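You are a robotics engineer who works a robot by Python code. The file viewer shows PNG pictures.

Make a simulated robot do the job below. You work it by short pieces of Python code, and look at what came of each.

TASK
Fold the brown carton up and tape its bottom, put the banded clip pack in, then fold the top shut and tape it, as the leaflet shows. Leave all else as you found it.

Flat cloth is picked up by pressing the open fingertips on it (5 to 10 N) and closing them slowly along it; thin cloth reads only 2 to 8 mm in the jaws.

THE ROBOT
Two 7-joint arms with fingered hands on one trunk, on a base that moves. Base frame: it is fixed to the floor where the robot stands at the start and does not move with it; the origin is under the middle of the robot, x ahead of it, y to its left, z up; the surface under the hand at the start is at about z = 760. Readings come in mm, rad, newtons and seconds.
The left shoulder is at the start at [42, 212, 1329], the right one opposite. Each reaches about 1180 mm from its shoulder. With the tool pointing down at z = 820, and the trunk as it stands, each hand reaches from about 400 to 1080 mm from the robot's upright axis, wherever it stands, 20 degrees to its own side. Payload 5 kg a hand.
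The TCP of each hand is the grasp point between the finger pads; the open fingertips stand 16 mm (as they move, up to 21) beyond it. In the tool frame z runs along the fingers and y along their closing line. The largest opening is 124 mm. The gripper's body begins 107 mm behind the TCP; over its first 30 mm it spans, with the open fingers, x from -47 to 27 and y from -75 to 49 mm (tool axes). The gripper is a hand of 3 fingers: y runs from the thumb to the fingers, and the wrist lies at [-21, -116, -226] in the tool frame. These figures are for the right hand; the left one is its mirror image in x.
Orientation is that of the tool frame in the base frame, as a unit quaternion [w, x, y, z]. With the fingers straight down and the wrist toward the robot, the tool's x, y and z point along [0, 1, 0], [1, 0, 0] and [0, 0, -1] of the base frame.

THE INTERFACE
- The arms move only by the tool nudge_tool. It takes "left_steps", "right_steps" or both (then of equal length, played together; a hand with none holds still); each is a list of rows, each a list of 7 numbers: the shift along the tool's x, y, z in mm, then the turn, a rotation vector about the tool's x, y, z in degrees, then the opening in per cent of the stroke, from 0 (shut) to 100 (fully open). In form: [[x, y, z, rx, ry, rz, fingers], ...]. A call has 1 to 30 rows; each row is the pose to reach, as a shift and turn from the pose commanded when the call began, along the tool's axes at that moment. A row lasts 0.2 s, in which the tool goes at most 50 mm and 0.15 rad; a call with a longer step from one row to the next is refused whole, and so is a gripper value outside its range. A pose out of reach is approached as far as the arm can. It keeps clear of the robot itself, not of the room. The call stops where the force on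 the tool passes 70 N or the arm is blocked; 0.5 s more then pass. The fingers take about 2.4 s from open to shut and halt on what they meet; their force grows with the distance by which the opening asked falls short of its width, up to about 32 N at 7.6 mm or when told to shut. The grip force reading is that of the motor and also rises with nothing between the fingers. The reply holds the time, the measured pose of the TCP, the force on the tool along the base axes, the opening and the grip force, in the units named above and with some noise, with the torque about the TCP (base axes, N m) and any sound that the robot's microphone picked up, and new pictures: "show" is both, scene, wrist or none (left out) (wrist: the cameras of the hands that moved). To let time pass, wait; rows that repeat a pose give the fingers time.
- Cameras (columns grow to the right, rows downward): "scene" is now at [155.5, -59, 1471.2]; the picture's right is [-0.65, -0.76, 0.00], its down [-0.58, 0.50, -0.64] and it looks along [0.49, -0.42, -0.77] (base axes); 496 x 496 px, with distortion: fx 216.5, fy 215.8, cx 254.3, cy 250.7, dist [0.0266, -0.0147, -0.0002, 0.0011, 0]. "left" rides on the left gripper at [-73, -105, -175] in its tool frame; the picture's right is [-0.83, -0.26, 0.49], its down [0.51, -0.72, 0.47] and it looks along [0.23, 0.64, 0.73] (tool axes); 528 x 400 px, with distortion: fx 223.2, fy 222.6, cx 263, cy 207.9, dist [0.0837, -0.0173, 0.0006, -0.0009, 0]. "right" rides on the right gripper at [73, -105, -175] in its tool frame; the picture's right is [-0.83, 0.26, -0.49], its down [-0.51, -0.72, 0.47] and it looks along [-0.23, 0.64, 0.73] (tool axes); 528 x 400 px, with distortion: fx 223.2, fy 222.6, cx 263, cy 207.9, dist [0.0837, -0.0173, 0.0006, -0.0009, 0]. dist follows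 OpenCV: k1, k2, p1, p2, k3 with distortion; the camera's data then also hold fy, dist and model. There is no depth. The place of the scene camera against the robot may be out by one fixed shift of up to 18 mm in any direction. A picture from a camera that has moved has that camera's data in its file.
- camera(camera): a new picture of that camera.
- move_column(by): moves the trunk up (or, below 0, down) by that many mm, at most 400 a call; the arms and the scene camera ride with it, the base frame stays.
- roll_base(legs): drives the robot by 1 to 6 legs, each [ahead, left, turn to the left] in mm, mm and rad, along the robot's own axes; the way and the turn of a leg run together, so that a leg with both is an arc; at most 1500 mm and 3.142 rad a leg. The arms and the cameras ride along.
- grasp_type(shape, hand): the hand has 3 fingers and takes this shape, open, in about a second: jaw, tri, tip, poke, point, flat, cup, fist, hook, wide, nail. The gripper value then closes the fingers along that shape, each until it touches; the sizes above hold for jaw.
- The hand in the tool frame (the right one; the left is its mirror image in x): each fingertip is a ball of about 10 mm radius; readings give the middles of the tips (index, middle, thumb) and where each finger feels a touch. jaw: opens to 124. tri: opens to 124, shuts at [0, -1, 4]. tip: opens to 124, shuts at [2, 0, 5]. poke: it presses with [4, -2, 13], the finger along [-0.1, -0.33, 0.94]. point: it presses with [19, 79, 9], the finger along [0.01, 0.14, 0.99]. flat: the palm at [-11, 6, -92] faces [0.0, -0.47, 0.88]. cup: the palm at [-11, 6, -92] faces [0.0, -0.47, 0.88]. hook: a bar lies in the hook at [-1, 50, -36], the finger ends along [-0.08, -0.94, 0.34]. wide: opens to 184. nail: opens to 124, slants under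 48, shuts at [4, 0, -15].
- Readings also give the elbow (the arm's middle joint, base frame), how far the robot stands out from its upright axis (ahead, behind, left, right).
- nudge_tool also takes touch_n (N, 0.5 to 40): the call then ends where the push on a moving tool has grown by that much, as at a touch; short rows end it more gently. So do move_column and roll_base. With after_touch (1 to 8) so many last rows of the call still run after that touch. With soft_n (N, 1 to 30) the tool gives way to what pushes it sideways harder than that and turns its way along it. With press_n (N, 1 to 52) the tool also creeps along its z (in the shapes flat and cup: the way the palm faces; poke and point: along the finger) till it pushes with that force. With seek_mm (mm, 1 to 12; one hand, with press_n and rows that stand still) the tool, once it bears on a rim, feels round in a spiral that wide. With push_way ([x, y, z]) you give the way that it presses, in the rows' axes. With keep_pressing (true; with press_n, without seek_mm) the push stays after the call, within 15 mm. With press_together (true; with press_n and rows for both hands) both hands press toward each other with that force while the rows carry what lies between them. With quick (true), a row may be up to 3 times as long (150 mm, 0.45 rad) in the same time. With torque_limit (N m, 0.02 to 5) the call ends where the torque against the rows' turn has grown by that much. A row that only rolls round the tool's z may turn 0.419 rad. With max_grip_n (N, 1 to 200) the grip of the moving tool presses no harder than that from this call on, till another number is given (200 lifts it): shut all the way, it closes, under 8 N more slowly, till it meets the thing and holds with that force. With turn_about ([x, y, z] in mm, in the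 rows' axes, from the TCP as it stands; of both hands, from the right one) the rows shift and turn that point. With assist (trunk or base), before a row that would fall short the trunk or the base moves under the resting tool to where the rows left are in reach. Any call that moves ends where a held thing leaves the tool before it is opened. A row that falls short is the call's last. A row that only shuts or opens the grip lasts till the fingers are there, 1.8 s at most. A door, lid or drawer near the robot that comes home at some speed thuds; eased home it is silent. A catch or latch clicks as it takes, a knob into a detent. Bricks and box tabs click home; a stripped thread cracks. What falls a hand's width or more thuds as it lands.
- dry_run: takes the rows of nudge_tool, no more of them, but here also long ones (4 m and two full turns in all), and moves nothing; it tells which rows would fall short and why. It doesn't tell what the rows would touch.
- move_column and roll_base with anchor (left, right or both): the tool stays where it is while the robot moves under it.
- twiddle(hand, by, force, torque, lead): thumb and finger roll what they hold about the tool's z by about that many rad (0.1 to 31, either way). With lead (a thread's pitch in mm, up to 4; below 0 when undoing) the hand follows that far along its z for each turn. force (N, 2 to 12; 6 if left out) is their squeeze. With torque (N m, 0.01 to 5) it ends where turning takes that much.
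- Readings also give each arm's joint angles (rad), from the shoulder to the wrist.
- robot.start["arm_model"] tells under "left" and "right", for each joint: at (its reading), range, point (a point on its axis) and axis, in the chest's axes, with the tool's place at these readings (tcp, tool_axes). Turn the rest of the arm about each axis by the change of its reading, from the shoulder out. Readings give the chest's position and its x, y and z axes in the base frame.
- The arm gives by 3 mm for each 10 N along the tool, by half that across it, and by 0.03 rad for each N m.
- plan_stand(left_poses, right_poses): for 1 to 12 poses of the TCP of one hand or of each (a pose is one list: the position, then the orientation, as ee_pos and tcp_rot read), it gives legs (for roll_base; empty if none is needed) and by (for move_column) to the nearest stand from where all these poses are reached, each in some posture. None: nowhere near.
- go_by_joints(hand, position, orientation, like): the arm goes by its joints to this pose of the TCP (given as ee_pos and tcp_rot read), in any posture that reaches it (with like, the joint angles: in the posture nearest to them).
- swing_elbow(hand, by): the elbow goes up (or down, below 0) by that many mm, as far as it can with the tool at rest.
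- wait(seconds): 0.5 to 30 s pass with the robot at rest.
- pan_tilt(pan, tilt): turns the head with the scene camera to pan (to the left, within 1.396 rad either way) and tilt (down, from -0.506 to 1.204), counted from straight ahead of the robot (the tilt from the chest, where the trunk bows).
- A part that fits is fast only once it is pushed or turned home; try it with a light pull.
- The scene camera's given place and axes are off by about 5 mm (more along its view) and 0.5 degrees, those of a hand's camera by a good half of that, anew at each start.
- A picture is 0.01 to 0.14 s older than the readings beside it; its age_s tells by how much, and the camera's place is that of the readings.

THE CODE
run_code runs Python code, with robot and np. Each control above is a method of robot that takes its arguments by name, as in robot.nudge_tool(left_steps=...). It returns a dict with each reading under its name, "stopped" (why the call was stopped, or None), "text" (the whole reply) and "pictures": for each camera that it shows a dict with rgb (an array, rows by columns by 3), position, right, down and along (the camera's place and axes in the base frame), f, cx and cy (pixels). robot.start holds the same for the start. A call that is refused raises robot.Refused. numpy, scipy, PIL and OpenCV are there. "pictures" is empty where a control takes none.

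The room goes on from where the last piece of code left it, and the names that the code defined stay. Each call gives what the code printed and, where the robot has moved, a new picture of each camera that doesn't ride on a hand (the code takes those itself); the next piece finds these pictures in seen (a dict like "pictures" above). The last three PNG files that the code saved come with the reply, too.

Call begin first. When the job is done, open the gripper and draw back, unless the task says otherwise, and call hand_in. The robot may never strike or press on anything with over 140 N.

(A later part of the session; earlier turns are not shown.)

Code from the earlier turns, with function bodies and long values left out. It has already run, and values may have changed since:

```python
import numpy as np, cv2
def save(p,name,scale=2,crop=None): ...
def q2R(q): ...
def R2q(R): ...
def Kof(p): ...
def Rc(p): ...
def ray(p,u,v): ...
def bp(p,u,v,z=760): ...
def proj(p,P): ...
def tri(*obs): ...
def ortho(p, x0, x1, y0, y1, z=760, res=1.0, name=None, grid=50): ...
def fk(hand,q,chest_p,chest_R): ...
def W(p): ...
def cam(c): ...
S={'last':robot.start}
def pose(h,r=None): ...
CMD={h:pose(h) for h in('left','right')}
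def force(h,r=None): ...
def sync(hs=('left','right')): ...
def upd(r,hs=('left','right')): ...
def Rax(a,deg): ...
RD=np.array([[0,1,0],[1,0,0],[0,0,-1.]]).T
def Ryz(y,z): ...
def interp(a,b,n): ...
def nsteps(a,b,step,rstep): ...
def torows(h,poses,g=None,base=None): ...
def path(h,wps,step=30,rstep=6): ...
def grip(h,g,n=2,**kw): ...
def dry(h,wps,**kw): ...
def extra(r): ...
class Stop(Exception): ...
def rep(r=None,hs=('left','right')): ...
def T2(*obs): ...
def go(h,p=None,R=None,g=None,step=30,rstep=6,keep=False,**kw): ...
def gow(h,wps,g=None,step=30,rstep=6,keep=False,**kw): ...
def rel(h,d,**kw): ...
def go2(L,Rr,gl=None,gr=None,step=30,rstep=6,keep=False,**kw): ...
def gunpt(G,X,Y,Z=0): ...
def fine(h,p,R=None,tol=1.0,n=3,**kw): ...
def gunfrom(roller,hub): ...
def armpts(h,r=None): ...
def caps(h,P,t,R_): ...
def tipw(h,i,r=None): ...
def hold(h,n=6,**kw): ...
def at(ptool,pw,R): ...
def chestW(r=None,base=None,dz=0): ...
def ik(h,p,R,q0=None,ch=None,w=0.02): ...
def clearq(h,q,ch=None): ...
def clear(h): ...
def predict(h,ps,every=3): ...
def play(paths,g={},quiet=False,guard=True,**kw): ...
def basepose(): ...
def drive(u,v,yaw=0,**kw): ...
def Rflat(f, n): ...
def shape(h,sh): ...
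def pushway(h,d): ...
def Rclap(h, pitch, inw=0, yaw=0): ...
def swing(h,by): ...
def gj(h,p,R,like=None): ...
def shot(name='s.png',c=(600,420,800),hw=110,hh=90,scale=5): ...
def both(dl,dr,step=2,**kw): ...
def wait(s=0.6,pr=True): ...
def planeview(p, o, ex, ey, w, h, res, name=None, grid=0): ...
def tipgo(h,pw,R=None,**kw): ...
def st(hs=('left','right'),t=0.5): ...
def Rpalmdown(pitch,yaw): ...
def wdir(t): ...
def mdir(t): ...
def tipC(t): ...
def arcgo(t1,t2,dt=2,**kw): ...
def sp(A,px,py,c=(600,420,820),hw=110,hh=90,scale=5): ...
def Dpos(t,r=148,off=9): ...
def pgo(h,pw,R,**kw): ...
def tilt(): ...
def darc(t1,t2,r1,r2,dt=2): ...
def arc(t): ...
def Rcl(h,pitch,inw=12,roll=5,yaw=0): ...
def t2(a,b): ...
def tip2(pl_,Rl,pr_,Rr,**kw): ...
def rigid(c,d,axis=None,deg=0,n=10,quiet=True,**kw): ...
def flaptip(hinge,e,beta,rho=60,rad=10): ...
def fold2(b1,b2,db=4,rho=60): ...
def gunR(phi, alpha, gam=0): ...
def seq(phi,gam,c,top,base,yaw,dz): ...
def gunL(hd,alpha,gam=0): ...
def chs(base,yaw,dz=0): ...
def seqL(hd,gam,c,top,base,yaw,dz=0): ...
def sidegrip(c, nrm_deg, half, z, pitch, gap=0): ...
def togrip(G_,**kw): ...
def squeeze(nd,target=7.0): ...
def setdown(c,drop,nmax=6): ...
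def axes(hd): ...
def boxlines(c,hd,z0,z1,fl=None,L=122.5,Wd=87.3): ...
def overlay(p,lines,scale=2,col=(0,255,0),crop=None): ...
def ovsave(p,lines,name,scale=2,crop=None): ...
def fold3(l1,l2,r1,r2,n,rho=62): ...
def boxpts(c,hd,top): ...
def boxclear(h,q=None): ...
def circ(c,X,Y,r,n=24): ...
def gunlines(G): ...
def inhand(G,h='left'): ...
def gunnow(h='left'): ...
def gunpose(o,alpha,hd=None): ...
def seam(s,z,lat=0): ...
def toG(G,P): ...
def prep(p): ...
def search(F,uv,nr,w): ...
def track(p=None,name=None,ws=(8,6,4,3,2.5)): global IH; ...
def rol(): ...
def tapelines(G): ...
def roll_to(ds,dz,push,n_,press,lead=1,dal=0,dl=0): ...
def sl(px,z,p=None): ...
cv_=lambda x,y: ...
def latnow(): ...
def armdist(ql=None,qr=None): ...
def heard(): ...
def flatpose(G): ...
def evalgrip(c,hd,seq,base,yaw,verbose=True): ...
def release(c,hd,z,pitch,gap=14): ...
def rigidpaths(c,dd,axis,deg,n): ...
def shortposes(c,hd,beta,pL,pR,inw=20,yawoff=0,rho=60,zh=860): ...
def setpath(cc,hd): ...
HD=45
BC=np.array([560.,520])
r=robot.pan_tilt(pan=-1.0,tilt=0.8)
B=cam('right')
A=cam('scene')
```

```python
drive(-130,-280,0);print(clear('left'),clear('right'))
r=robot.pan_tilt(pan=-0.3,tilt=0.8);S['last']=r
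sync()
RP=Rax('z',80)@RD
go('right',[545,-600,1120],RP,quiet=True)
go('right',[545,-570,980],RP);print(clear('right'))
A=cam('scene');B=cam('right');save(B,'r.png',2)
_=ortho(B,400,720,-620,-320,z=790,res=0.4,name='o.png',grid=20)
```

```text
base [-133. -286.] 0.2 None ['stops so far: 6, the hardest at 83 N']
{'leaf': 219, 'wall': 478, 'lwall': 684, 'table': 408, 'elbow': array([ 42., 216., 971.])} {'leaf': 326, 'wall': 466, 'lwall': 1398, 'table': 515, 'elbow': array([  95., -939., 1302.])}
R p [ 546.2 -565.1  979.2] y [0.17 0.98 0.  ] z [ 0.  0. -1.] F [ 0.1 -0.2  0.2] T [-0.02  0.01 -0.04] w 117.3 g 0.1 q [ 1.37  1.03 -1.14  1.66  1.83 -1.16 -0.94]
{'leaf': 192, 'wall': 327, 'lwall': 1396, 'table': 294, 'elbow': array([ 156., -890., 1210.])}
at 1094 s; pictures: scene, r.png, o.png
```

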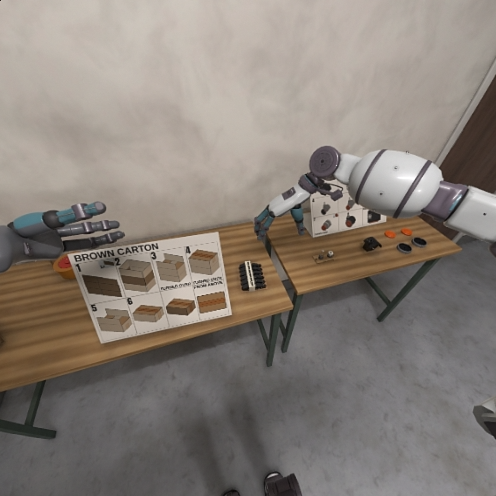

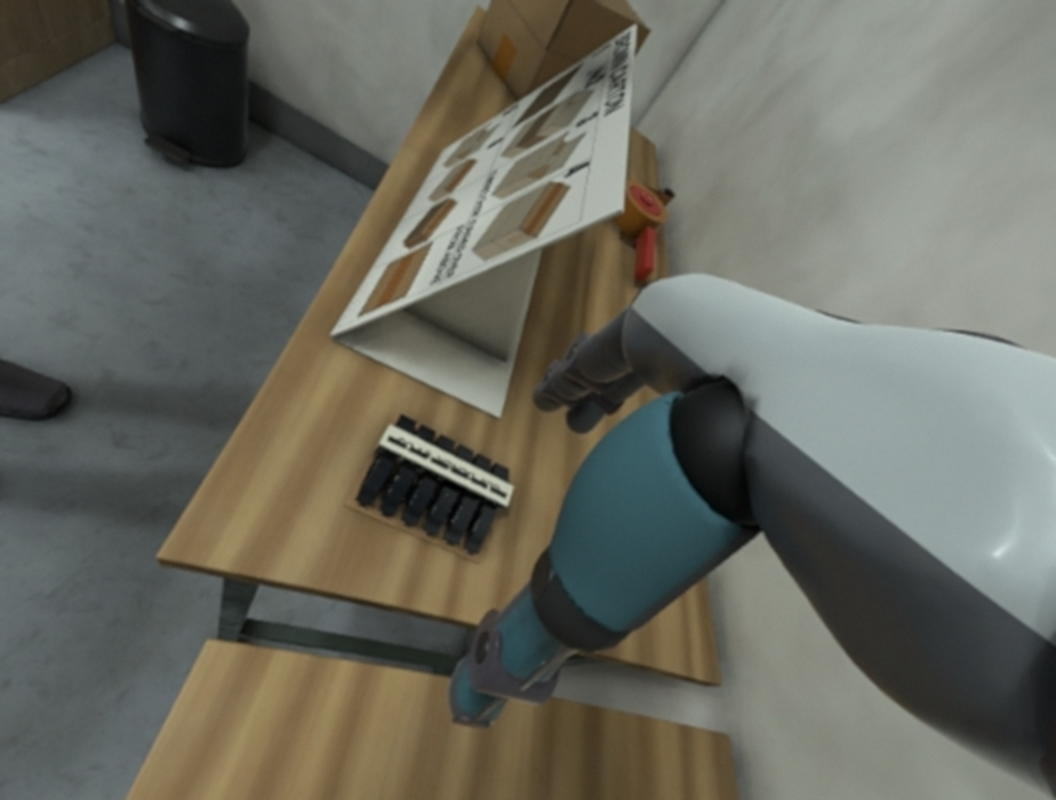

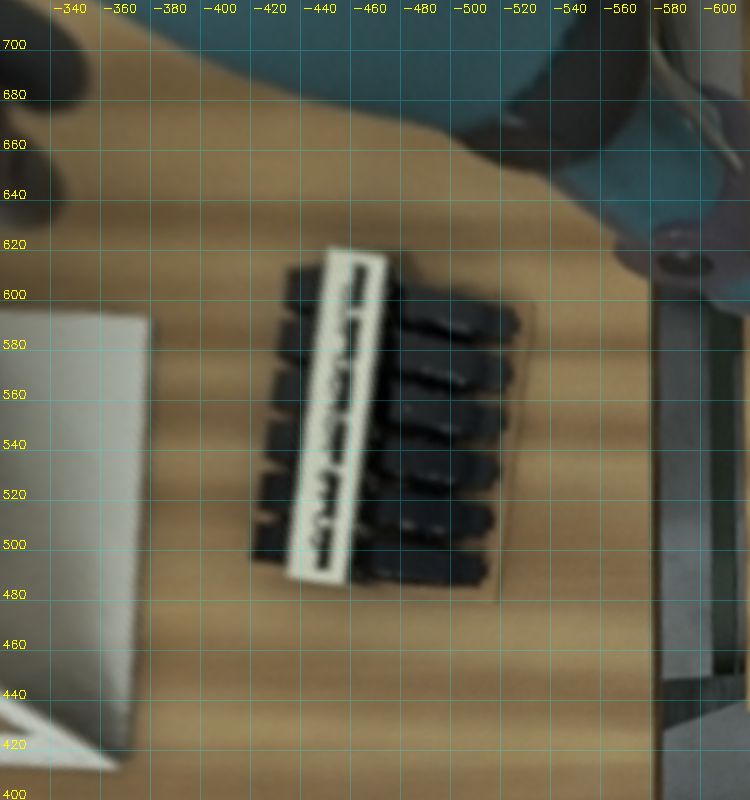

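```python
B1=B
go('right',[600,-520,880],Rax('z',80)@RD,quiet=True);print(clear('right'))
B2=cam('right')
go('right',[540,-560,880],Rax('z',10)@RD,quiet=True);print(clear('right'))
B3=cam('right')
for i,b in enumerate((B2,B3)):
    x,y=proj(b,[550,-468,780])[0].astype(int);cr=(max(x-90,0),max(y-75,0),max(x-90,0)+180,max(y-75,0)+150);print(cr,b['position'].round())
    save(np.clip((b['rgb']/255.)**0.6*255,0,255).astype(np.uint8),f'p{i}.png',6,crop=cr)
```

```text
{'leaf': 145, 'wall': 273, 'lwall': 1395, 'table': 195, 'elbow': array([ 206., -832., 1159.])}
{'leaf': 174, 'wall': 358, 'lwall': 1395, 'table': 192, 'elbow': array([ 107., -901., 1166.])}
(np.int64(111), np.int64(153), np.int64(291), np.int64(303)) [ 508. -613. 1053.]
(np.int64(79), np.int64(151), np.int64(259), np.int64(301)) [ 423. -510. 1052.]
at 1101 s; pictures: scene, p0.png, p1.png
```

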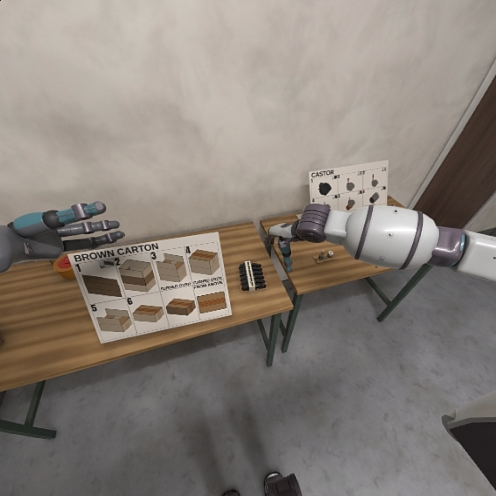

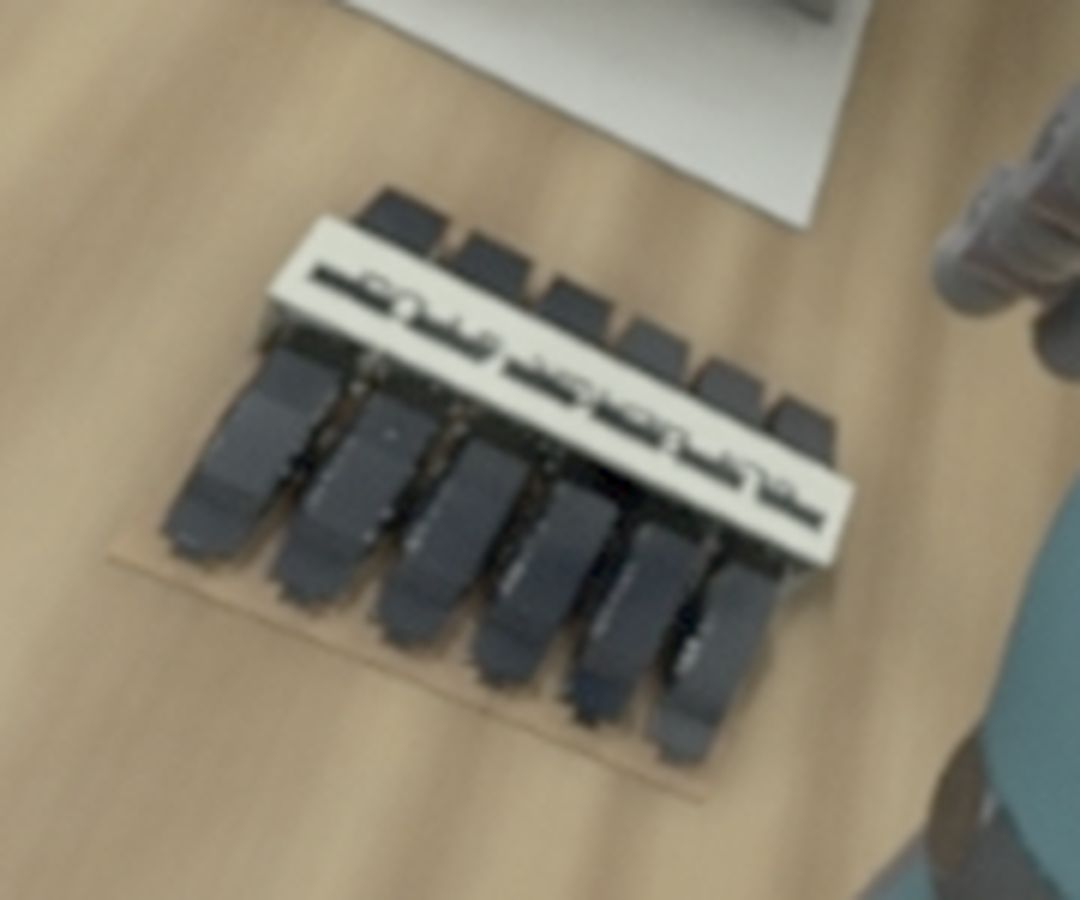

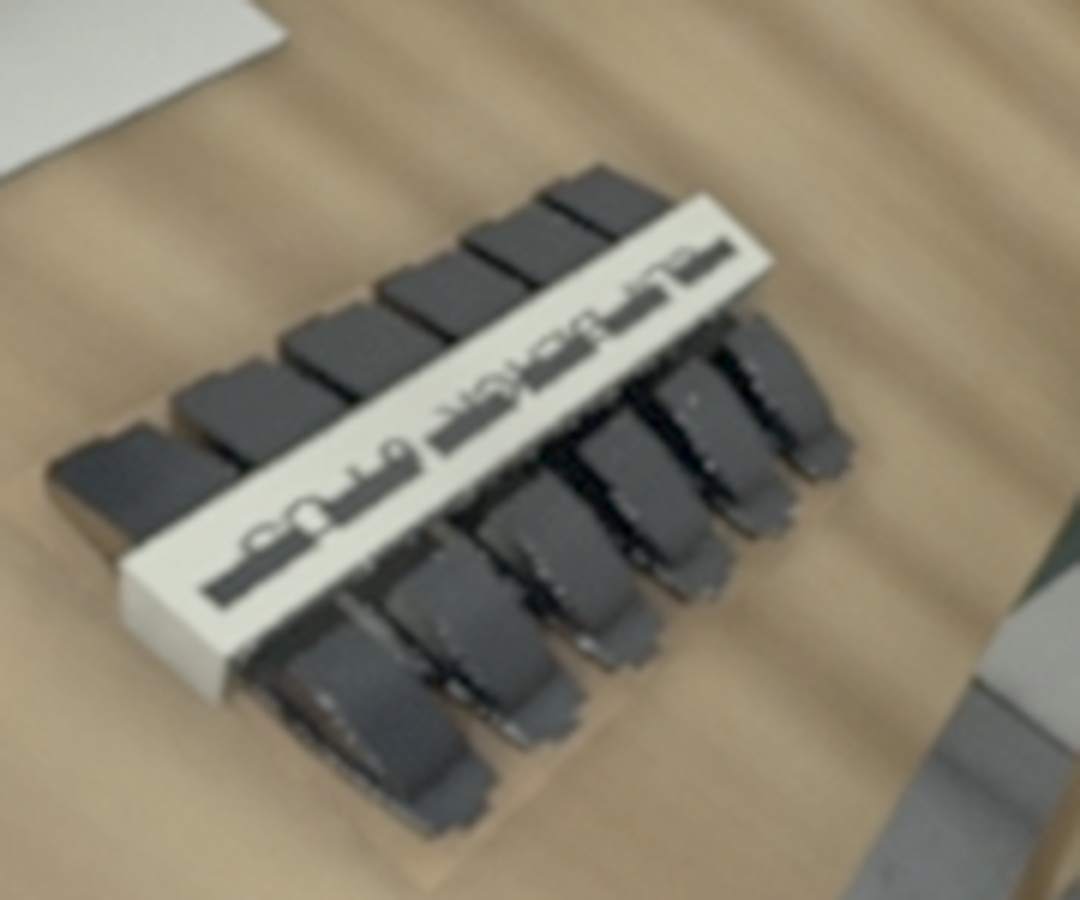

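```python
f2=lambda x,y:((x+.5)/6-.5+111,(y+.5)/6-.5+153);f3=lambda x,y:((x+.5)/6-.5+79,(y+.5)/6-.5+151)
def tri2(pa,a,pb,b):
    o1,d1=ray(pa,*a);o2,d2=ray(pb,*b);t=np.linalg.lstsq(np.stack([d1,-d2],1),o2-o1,rcond=None)[0]
    P1=o1+t[0]*d1;P2=o2+t[1]*d2;return ((P1+P2)/2).round(1),round(np.linalg.norm(P1-P2),1)
for nm,a,b in(('band near-left',(328,213),(120,567)),('band near-right',(268,293),(228,658)),('band far-left',(856,487),(704,192)),('band far-right',(832,565),(776,262)),('card near-right',(106,553),(425,892)),('clip1 handle near',(388,186),(47,470)),('clip6 handle far',(835,420),(600,163)),('clip1 nose',(190,558),(455,830)),('clip6 nose',(682,765),(835,475)),('leaf foot',(806,229),(288,38))):
    print(nm,tri2(B2,f2(*a),B3,f3(*b)))
print('card',bp(B2,*f2(106,553),761).round(1),bp(B2,*f2(706,800),761).round(1),bp(B3,*f3(425,892),761).round(1),bp(B3,*f3(0,485),761).round(1),bp(B3,*f3(218,705),760).round(1), bp(B3,*f3(365,285),761).round(1))
```

```text
band near-left (array([ 488.9, -435.4,  789.6]), np.float64(0.5))
band near-right (array([ 486.3, -458. ,  789.1]), np.float64(1.0))
band far-left (array([ 621.8, -451.3,  788.4]), np.float64(1.6))
band far-right (array([ 618. , -474.5,  789.9]), np.float64(0.8))
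card near-right (array([ 480.4, -507. ,  759.3]), np.float64(1.6))
clip1 handle near (array([ 497.5, -412. ,  776.1]), np.float64(1.8))
clip6 handle far (array([ 617.6, -428. ,  777.7]), np.float64(1.8))
clip1 nose (array([ 492.9, -502.9,  755.5]), np.float64(0.8))
clip6 nose (array([ 603.4, -516.9,  756. ]), np.float64(0.7))
leaf foot (array([ 603.9, -358.2,  761.4]), np.float64(0.9))
card [ 479.9 -508.1  761. ] [ 609.3 -524.2  761. ] [ 480.7 -506.5  761. ] [ 496.3 -403.3  761. ] [ 486.8 -456.9  760. ] [ 566.9 -412.3  761. ]
at 1101 s; pictures: none, as the robot has not moved
```

```python
PC=np.array([552.9,-463.7]);PH=-7.0
RPk=Rax('z',PH+90)@RD
go('right',[*PC,880],RPk,g=100,quiet=True)
fine('right',[*PC,830],RPk)
print([tipw('right',i).round(1) for i in range(3)],clear('right'))
B=cam('right')
ln_=boxlines(PC,PH,760,789,None,67,52.7)
for i in range(3):
    t=tipw('right',i);ln_.append((t,np.r_[t[:2],760]))
ovsave(B,ln_,'r.png',3,crop=(100,100,400,400))
A=cam('scene');ovsave(A,ln_,'s.png',6,crop=(190,190,330,320))
```

```text
R p [ 552.8 -463.3  829.2] y [ 0.12  0.99 -0.01] z [ 0.   -0.01 -1.  ] F [ 0.3 -0.4  0.3] T [0. 0. 0.] w 117.3 g 0.0 q [ 1.28  0.83 -1.27  1.54  1.71 -0.98 -0.97]
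[array([ 552.4, -391.5,  824.7]), array([ 577.5, -394. ,  824.6]), array([ 544.1, -535.2,  827.6])] {'leaf': 87, 'wall': 317, 'lwall': 1395, 'table': 143, 'elbow': array([ 202., -825., 1140.])}
at 1108 s; pictures: scene, r.png, s.png
```

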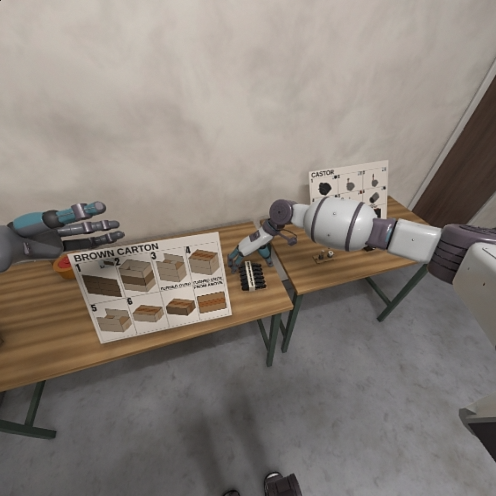

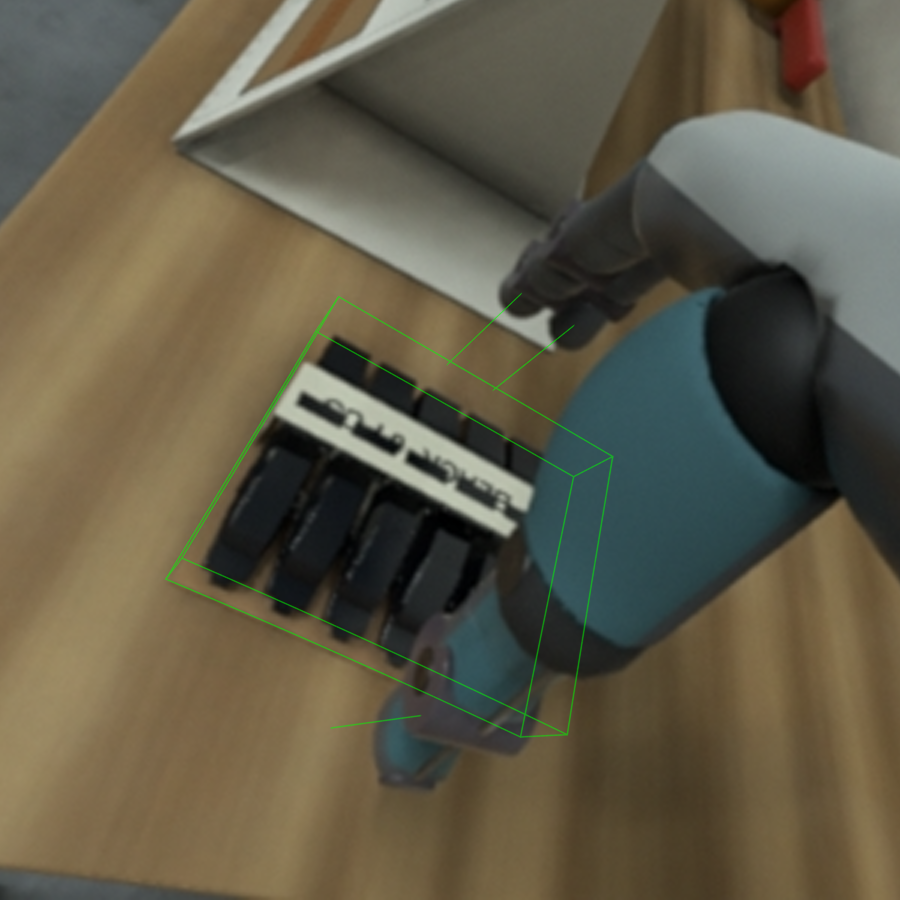

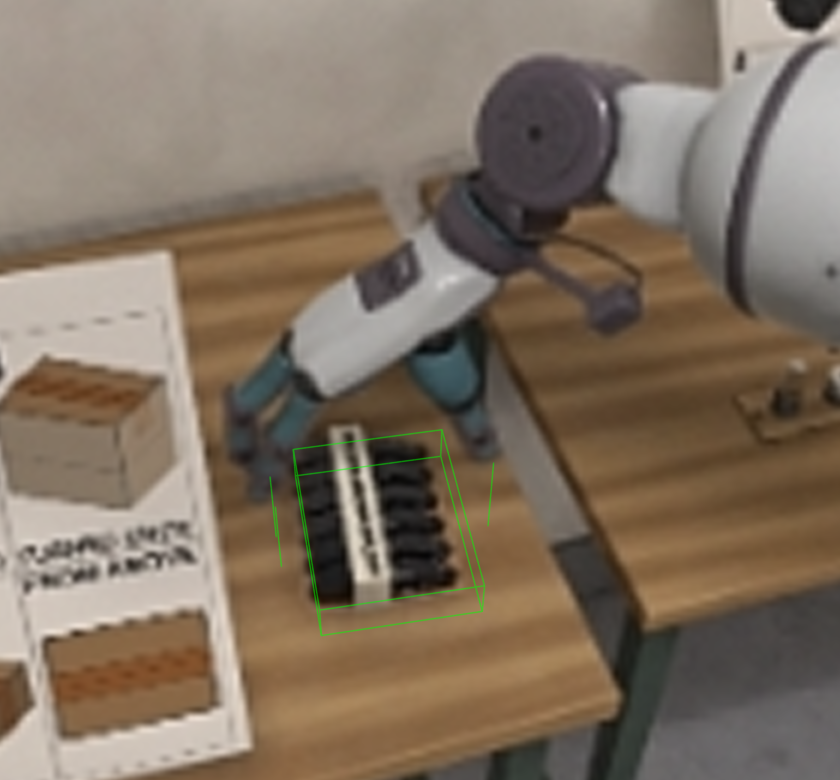

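```python
go('right',[*PC,779.5],RPk,step=6,touch_n=4)
r=play({'right':[CMD['right']]*8},{'right':list(np.linspace(96,60,8))},max_grip_n=14)
grip('right',0,n=3,max_grip_n=14);wait(0.5)
print([tipw('right',i).round(1) for i in range(3)],S['last']['right_touch'])
B=cam('right');ovsave(B,boxlines(PC,PH,760,789,None,67,52.7),'r.png',3,crop=(100,100,400,400))
```

```text
R p [ 552.5 -463.7  778.4] y [ 0.12  0.99 -0.  ] z [ 0. -0. -1.] F [-0.8 -0.7  0.4] T [ 0.04  0.05 -0.01] w 117.3 g 0.2 q [ 1.22  0.8  -1.26  1.47  1.7  -0.94 -1.03]
R p [ 552.6 -461.6  779.9] y [ 0.12  0.99 -0.  ] z [ 0. -0. -1.] F [0.8 0.7 2.6] T [-0.13  0.03  0.01] w 84.0 g 5.1 q [ 1.22  0.8  -1.26  1.47  1.7  -0.95 -1.03]
  >> right_touch: [[8.2, 46.0, 8.0], [-16.3, 43.9, 8.3], [-0.3, -50.1, 12.0]]
R p [ 552.6 -461.6  780. ] y [ 0.12  0.99 -0.  ] z [-0. -0. -1.] F [0.3 1.6 3.4] T [-0.1   0.01 -0.01] w 83.3 g 5.1 q [ 1.22  0.8  -1.26  1.47  1.7  -0.95 -1.03]
  >> right_touch: [[7.8, 43.3, 7.6], [-15.6, 44.2, 8.7], [0.2, -50.2, 11.7]]
L p [ 454.2 -135.7 1198.8] y [ 0.61  0.22 -0.76] z [ 0.28 -0.96 -0.06] F [ 1.1 -1.  -0.1] T [ 0.01  0.03 -0.01] w 117.4 g 0.0 q [ 0.58  0.65  0.02  2.35  1.18 -1.37  2.19]
R p [ 552.6 -461.6  780.1] y [ 0.12  0.99 -0.  ] z [-0. -0. -1.] F [0.6 0.5 2.3] T [-0.06  0.01 -0.01] w 83.3 g 4.6 q [ 1.22  0.8  -1.26  1.47  1.7  -0.95 -1.03]
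  >> right_touch: [[8.0, 44.2, 8.4], [-16.8, 44.4, 9.0], [-0.8, -49.8, 11.3]]
[array([ 551.1, -410. ,  774.9]), array([ 574.7, -412.7,  775.7]), array([ 546. , -515.4,  777.1])] [[8.0, 44.2, 8.4], [-16.8, 44.4, 9.0], [-0.8, -49.8, 11.3]]
at 1119 s; pictures: scene, r.png
```

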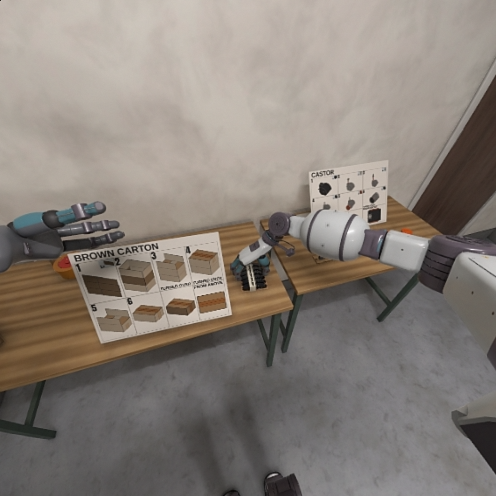

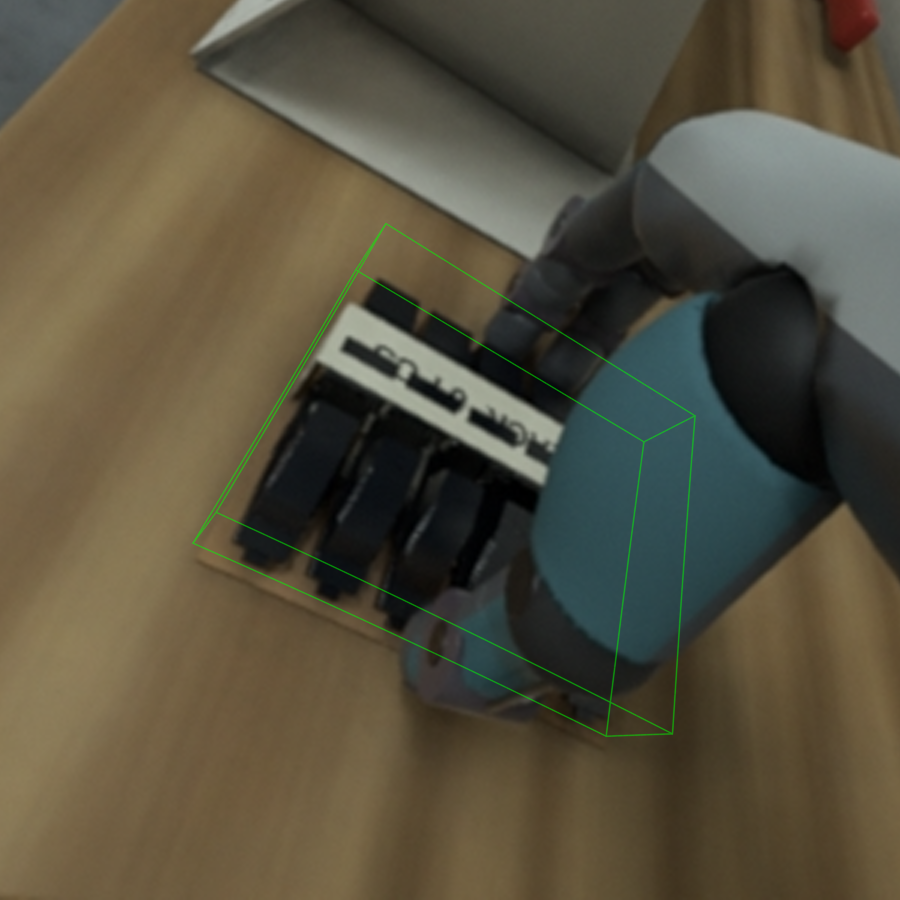

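```python
try: grip('right',100,n=4,max_grip_n=200,quiet=True)
except Stop as e: print(e)
go('right',[*PC,880],RPk,step=12,quiet=True)
RWd=Rax('z',PH)@RD
go('right',[PC[0]-5,PC[1]-20,885],RWd,quiet=True)
shape('right','wide');sync(['right']);print(S['last']['right_fingertips'],S['last']['right_width'],clear('right'))
go('right',[PC[0]+10,PC[1]-60,860],RWd,quiet=True)
B=cam('right');_=ortho(B,440,680,-560,-360,z=789.3,res=0.25,name='o.png',grid=20);save(B,'r.png',2)
```

```text
[[8.0, 101.3, -18.9], [-16.3, 98.5, -16.0], [-0.3, -102.7, -17.6]] 177.2 {'leaf': 91, 'wall': 354, 'lwall': 1344, 'table': 201, 'elbow': array([ 163., -846., 1124.])}
at 1131 s; pictures: scene, o.png, r.png
```

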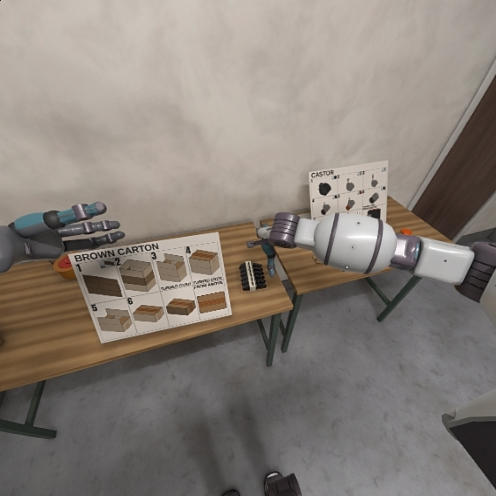

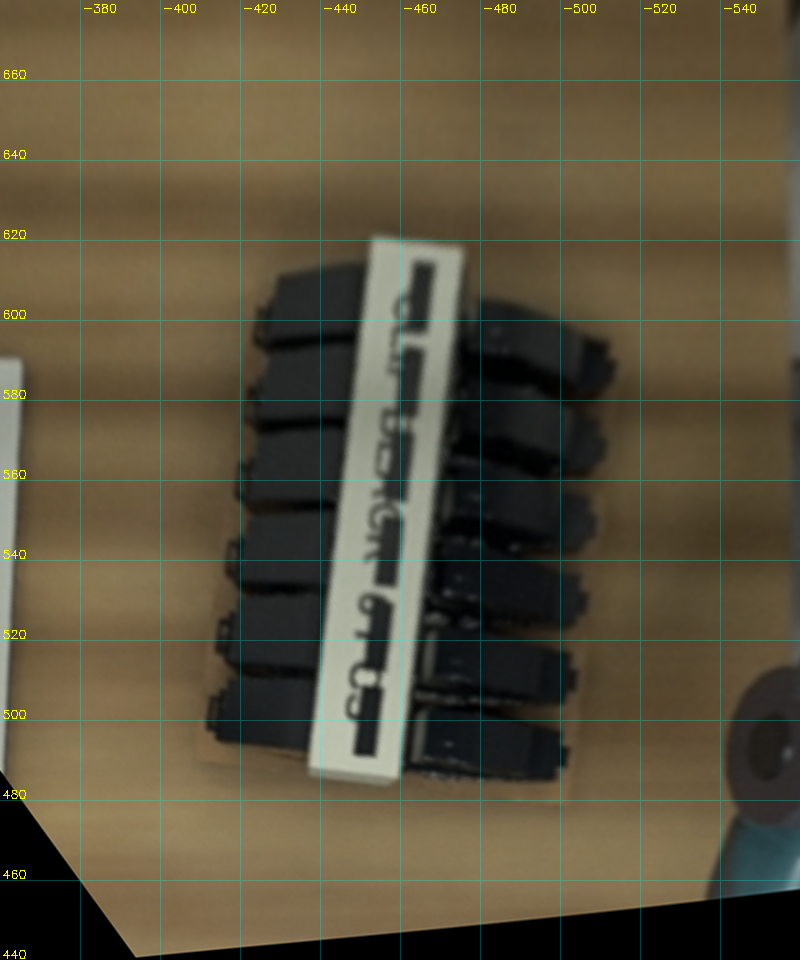

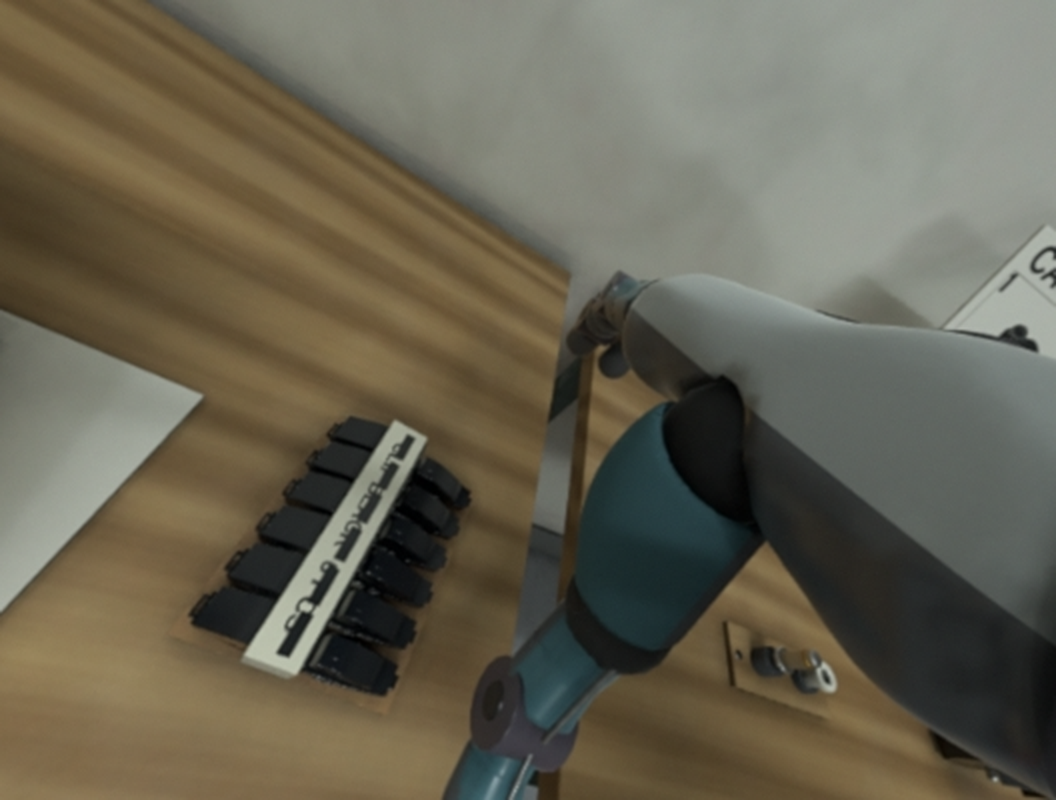

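```python
PB=np.array([553.5,-456.6]);PH=-6.7;RWd=Rax('z',PH)@RD
tp=np.r_[PB,0]-RWd@[-2,0,0]
go('right',tp+[0,0,830],RWd,g=86,quiet=True)
fine('right',tp+[0,0,805],RWd);print(S['last']['right_fingertips'],S['last']['right_width'],clear('right'))
go('right',tp+[0,0,778],RWd,step=5,touch_n=4)
print([tipw('right',i).round(1) for i in range(3)],clear('right'))
r=play({'right':[CMD['right']]*6},{'right':list(np.linspace(83,66,6))},max_grip_n=22)
grip('right',0,n=3,max_grip_n=22);wait(0.5)
print([tipw('right',i).round(1) for i in range(3)],S['last']['right_touch'])
B=cam('right');save(B,'r.png',2)
A=cam('scene');save(A,'s.png',6,crop=(190,190,330,320))
```

```text
clearance right {'leaf': 52, 'wall': 348, 'lwall': 1314, 'table': 120, 'elbow': array([ 171., -813., 1084.])}
R p [ 553.1 -455.3  805.1] y [ 0.99 -0.11 -0.  ] z [-0. -0. -1.] F [ 0.7 -0.4 -0.4] T [-0.04 -0.02  0.01] w 157.4 g 0.1 q [ 1.09  0.8  -1.22  1.86  0.39 -1.23  1.24]
[[8.3, 88.3, -7.0], [-15.9, 87.9, -6.4], [0.0, -89.7, -8.1]] 157.4 {'leaf': 52, 'wall': 348, 'lwall': 1314, 'table': 120, 'elbow': array([ 171., -813., 1084.])}
R p [ 554.  -454.9  778.8] y [ 0.99 -0.11 -0.  ] z [-0. -0. -1.] F [-0.6 -0.3 -0.6] T [-0.04 -0.01  0.01] w 157.4 g 0.0 q [ 1.06  0.78 -1.22  1.82  0.36 -1.2   1.24]
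   clearance right {'leaf': 38, 'wall': 346, 'lwall': 1313, 'table': 94, 'elbow': array([ 168., -806., 1072.])}
[array([ 642.6, -456.8,  785.7]), array([ 639.5, -480.8,  785.1]), array([ 464.9, -444.6,  787. ])] {'leaf': 38, 'wall': 346, 'lwall': 1313, 'table': 94, 'elbow': array([ 168., -806., 1072.])}
R p [ 555.1 -453.3  780.6] y [ 0.99 -0.11  0.  ] z [ 0.  0. -1.] F [1.2 0.  4.4] T [0.06 0.02 0.05] w 127.0 g 7.6 q [ 1.06  0.78 -1.22  1.82  0.36 -1.2   1.24]
  >> right_touch: [[9.0, 65.1, -8.1], [-15.7, 65.4, 4.4], [-0.2, -61.2, -10.1]]
   clearance right {'leaf': 38, 'wall': 346, 'lwall': 1313, 'table': 95, 'elbow': array([ 168., -806., 1073.])}
R p [ 555.3 -454.4  782.2] y [ 0.99 -0.11  0.  ] z [ 0.  0. -1.] F [ 0.1 -0.9  6.1] T [0.09 0.08 0.07] w 122.4 g 21.9 q [ 1.06  0.78 -1.22  1.82  0.36 -1.2   1.24]
  >> right_touch: [[8.8, 65.0, -7.2], [-16.0, 65.2, 5.3], [0.4, -61.5, -7.8]]
   clearance right {'leaf': 39, 'wall': 347, 'lwall': 1314, 'table': 96, 'elbow': array([ 168., -807., 1074.])}
L p [ 454.5 -134.8 1199.1] y [ 0.61  0.22 -0.76] z [ 0.28 -0.96 -0.06] F [-0.7  0.1  0.4] T [-0.03  0.   -0.01] w 117.4 g 0.0 q [ 0.57  0.65  0.02  2.35  1.18 -1.37  2.19]
R p [ 555.3 -454.4  782.2] y [ 0.99 -0.11  0.  ] z [ 0.  0. -1.] F [0.3 0.2 7.1] T [0.09 0.04 0.02] w 122.4 g 22.6 q [ 1.06  0.78 -1.22  1.82  0.36 -1.2   1.24]
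  >> right_touch: [[8.2, 65.5, -7.1], [-16.4, 64.2, 4.6], [-0.3, -61.6, -7.6]]
[array([ 631.2, -454.8,  780.2]), array([ 624.6, -479.3,  777.3]), array([ 484.6, -447.2,  780.7])] [[8.2, 65.5, -7.1], [-16.4, 64.2, 4.6], [-0.3, -61.6, -7.6]]
at 1143 s; pictures: scene, r.png, s.png
```

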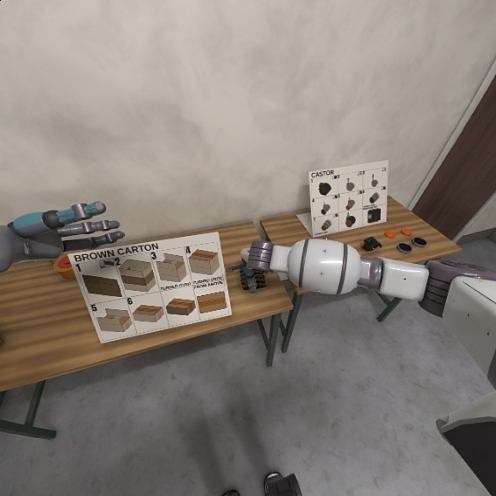

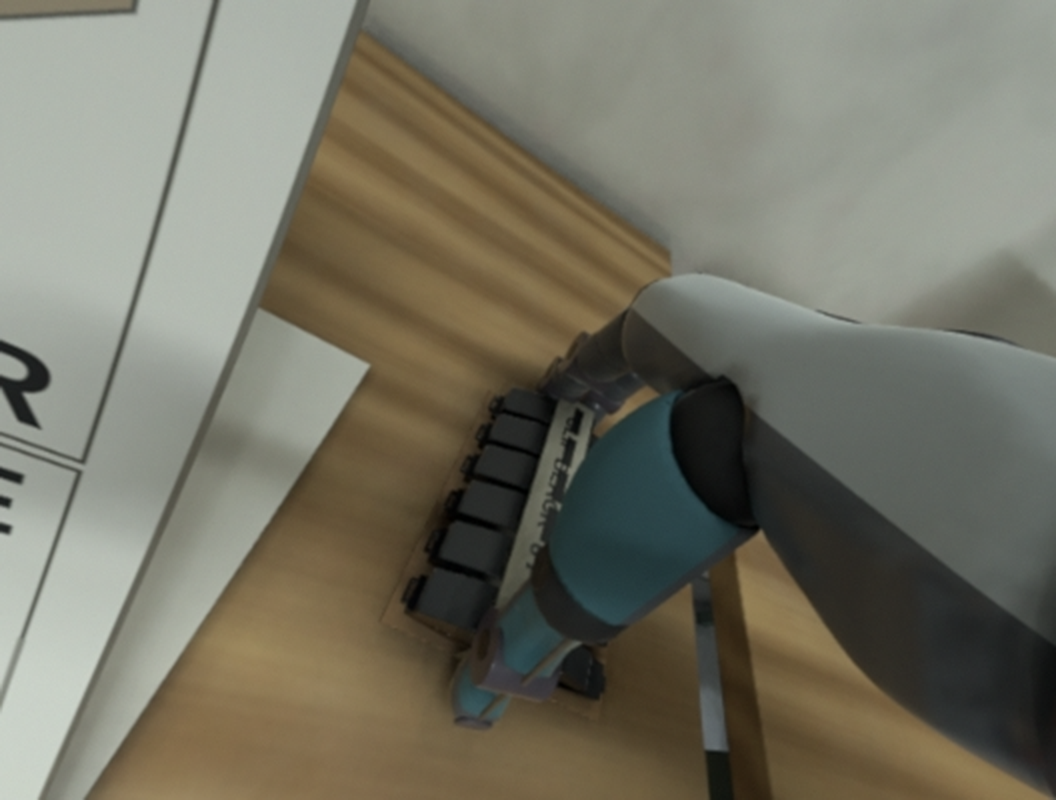

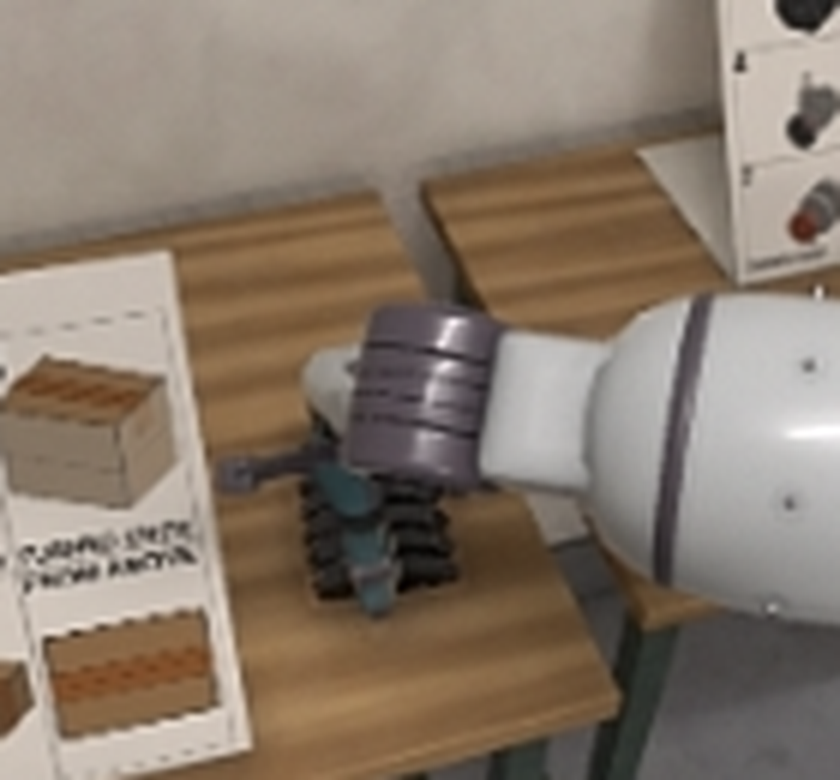

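```python
sync(['right']);p0,R0=CMD['right']
go('right',p0+[0,0,16],step=3)
for i in range(3):
    r=wait(1.5,False);print(force('right').round(1),r['right_width'],r['right_grip_force'],r['right_touch'])
B=cam('right');save(B,'r.png',2)
```

```text
R p [ 554.3 -454.5  794.5] y [ 0.99 -0.11  0.  ] z [ 0.  0. -1.] F [-0.7  0.1  0. ] T [ 0.01 -0.03  0.01] w 124.9 g 22.3 q [ 1.08  0.79 -1.23  1.85  0.38 -1.22  1.24]
  >> right_touch: [[8.1, 65.3, -6.9], [-16.7, 64.5, 4.6], [-0.3, -60.6, -8.0]]
   clearance right {'leaf': 46, 'wall': 347, 'lwall': 1313, 'table': 109, 'elbow': array([ 170., -810., 1080.])}
[-0.3 -0.2 -0.8] 125.4 22.3 [[8.3, 66.3, -6.0], [-17.1, 64.2, 4.4], [1.2, -61.1, -7.8]]
[ 0.  -0.7 -0.6] 125.3 21.7 [[8.5, 66.3, -6.1], [-15.2, 64.8, 3.9], [-0.6, -61.4, -7.9]]
[ 0.3  0.9 -1.1] 125.3 21.8 [[8.2, 65.8, -6.5], [-15.3, 64.8, 3.3], [-0.2, -61.0, -7.8]]
at 1152 s; pictures: scene, r.png
```

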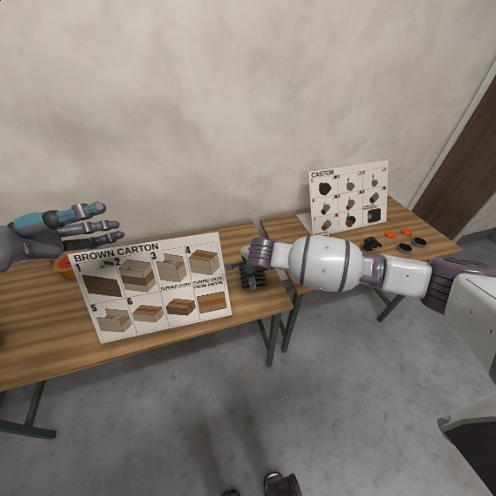

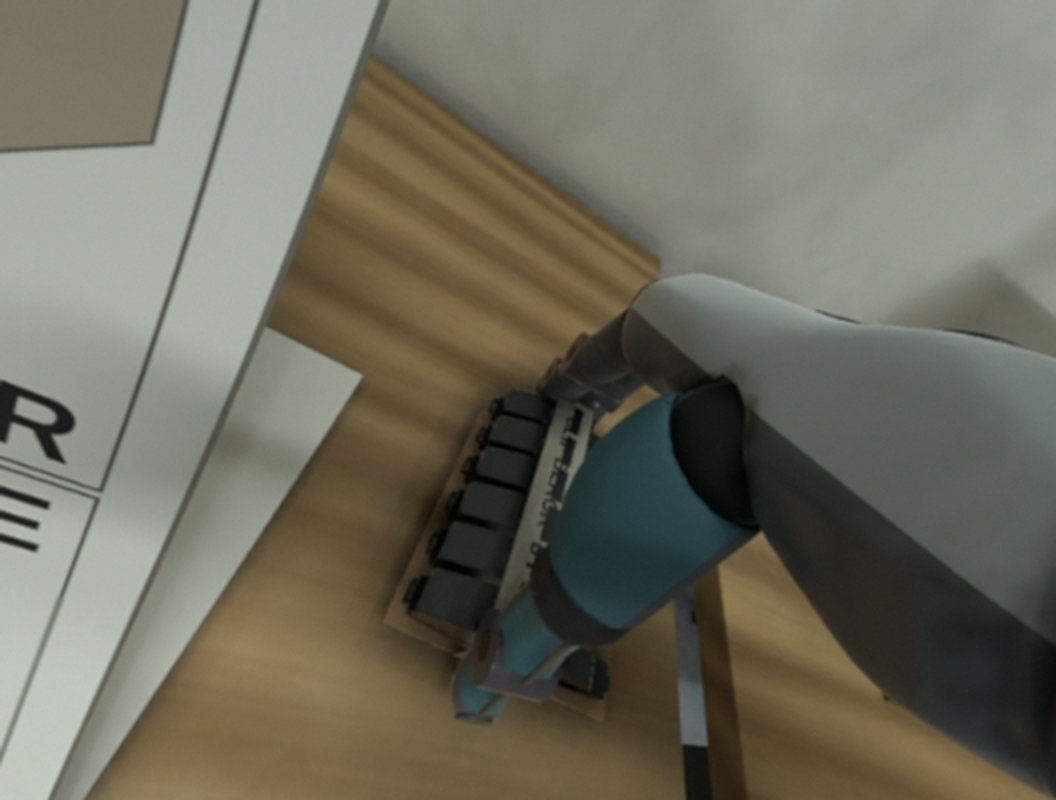

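```python
sync();p0,R0=CMD['right']
play({'right':path('right',[(p0+[0,-25,40],R0),(p0+[-20,-40,340],R0)],20,5)})
r=wait(2,False);print(force('right').round(1),r['right_width'],r['right_grip_force'],r['right_touch'])
b,hd_=basepose()
Rl=Rcl('left',95,20,0,0)
ps=path('left',[(np.r_[b+[470,230],1230],Rl)]);print(predict('left',ps))
play({'left':ps});print(clear('left'),S['last']['stands out'])
B=cam('right');save(B,'r.png',2)
```

```text
R p [ 534.1 -495.3 1135. ] y [ 0.99 -0.11  0.  ] z [ 0.  0. -1.] F [-0.3 -0.2 -0.8] T [ 0.05 -0.    0.01] w 125.9 g 22.2 q [ 1.45  0.94 -0.99  2.13  0.88 -1.63  1.1 ]
  >> right_touch: [[8.4, 67.0, -6.1], [-15.1, 64.3, 3.9], [1.0, -60.4, -7.8]]
[ 0.2  0.2 -0.4] 125.9 22.1 [[7.8, 66.1, -6.2], [-15.0, 65.3, 4.3], [0.7, -60.3, -8.7]]
({'leaf': 246, 'lwall': 686, 'wall': 511, 'table': 409}, np.float64(0.016686549877814472), array([ 0.142,  0.403,  0.511,  2.437,  1.624, -1.006,  0.9  ]))
L p [ 336.4  -55.  1228.6] y [0.99 0.14 0.09] z [ 0.14 -0.99  0.01] F [ 0.1 -0.3  0.2] T [ 0.01 -0.01 -0.01] w 117.4 g 0.0 q [ 0.09  0.48  0.49  2.44  1.65 -0.91  0.89]
  >> right_touch: [[7.6, 66.0, -5.6], [-16.3, 65.8, 4.4], [0.6, -59.8, -8.5]]
{'leaf': 306, 'wall': 579, 'lwall': 736, 'table': 999, 'elbow': array([-151.,  163.,  914.])} [764.0, 260.0, 555.0, 670.0]
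at 1163 s; pictures: scene, r.png
```

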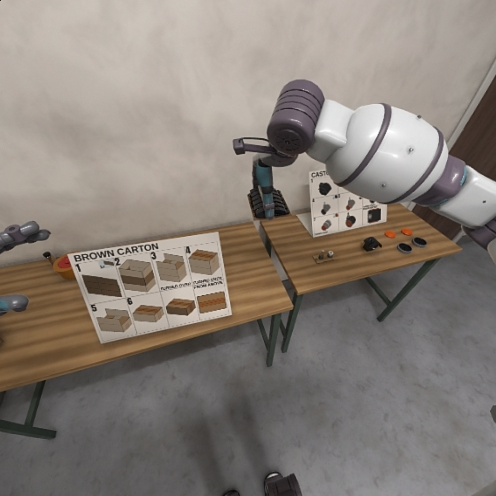

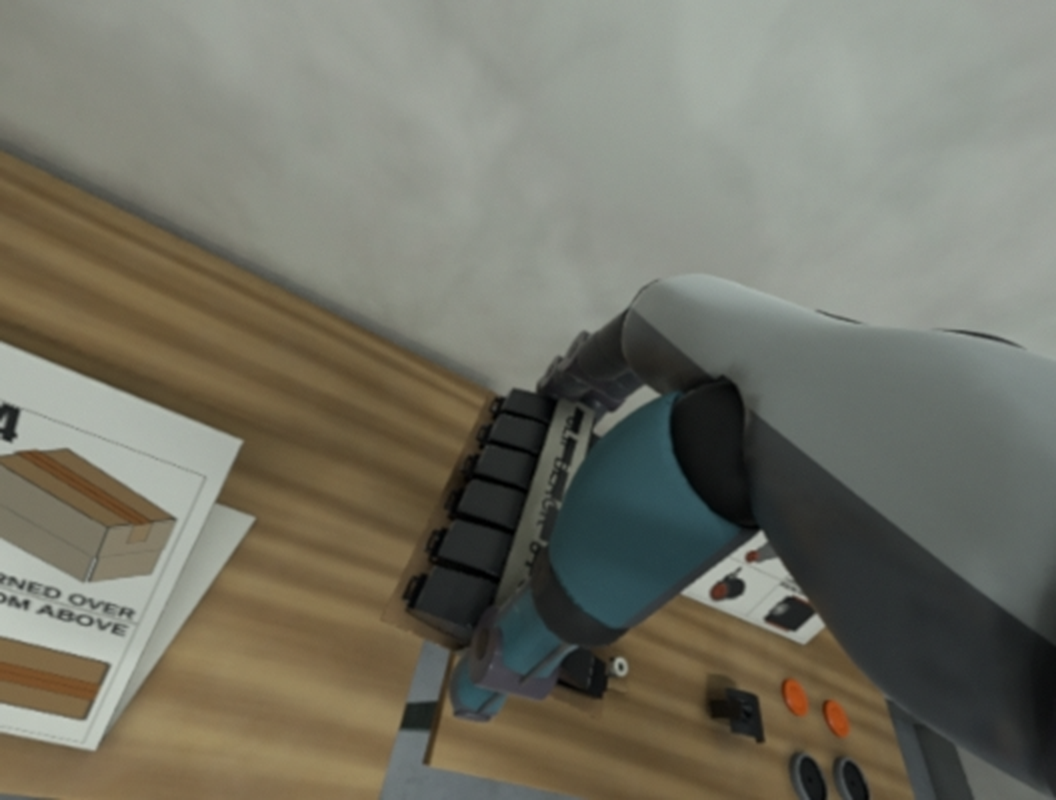

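```python
drive(-140,265,10)
r=robot.pan_tilt(pan=0.15,tilt=0.7);S['last']=r;sync()
r=wait(0.5,False);print(force('right').round(1),r['right_width'],r['right_grip_force'],r['right_touch'],clear('left'),clear('right'),pose('right')[0],pose('left')[0])
A=cam('scene');ovsave(A,boxlines(BC,HD,760,864,(0,0)),'s.png',3,crop=(100,100,420,400))
B=cam('right');ovsave(B,boxlines(BC,HD,760,864,(0,0)),'r.png',2)
```

```text
base [-147.  255.] 10.4 None ['right_touch: [[8.0, 66.0, -5.3], [-16.0, 65.8, 4.1], [0.0, -60.1, -8.0]]', 'stops so far: 6, the hardest at 83 N']
[ 0.5 -0.3 -0.3] 126.3 22.3 [[8.3, 65.8, -6.0], [-16.5, 66.2, 4.2], [0.3, -59.3, -7.5]] {'leaf': 700, 'wall': 658, 'lwall': 158, 'table': 999, 'elbow': array([-241.,  696.,  915.])} {'leaf': 211, 'wall': 347, 'lwall': 707, 'table': 449, 'elbow': array([ 289., -250., 1223.])} [ 550.938  171.067 1134.6  ] [ 276.872  568.057 1228.8  ]
at 1174 s; pictures: scene, s.png, r.png
```

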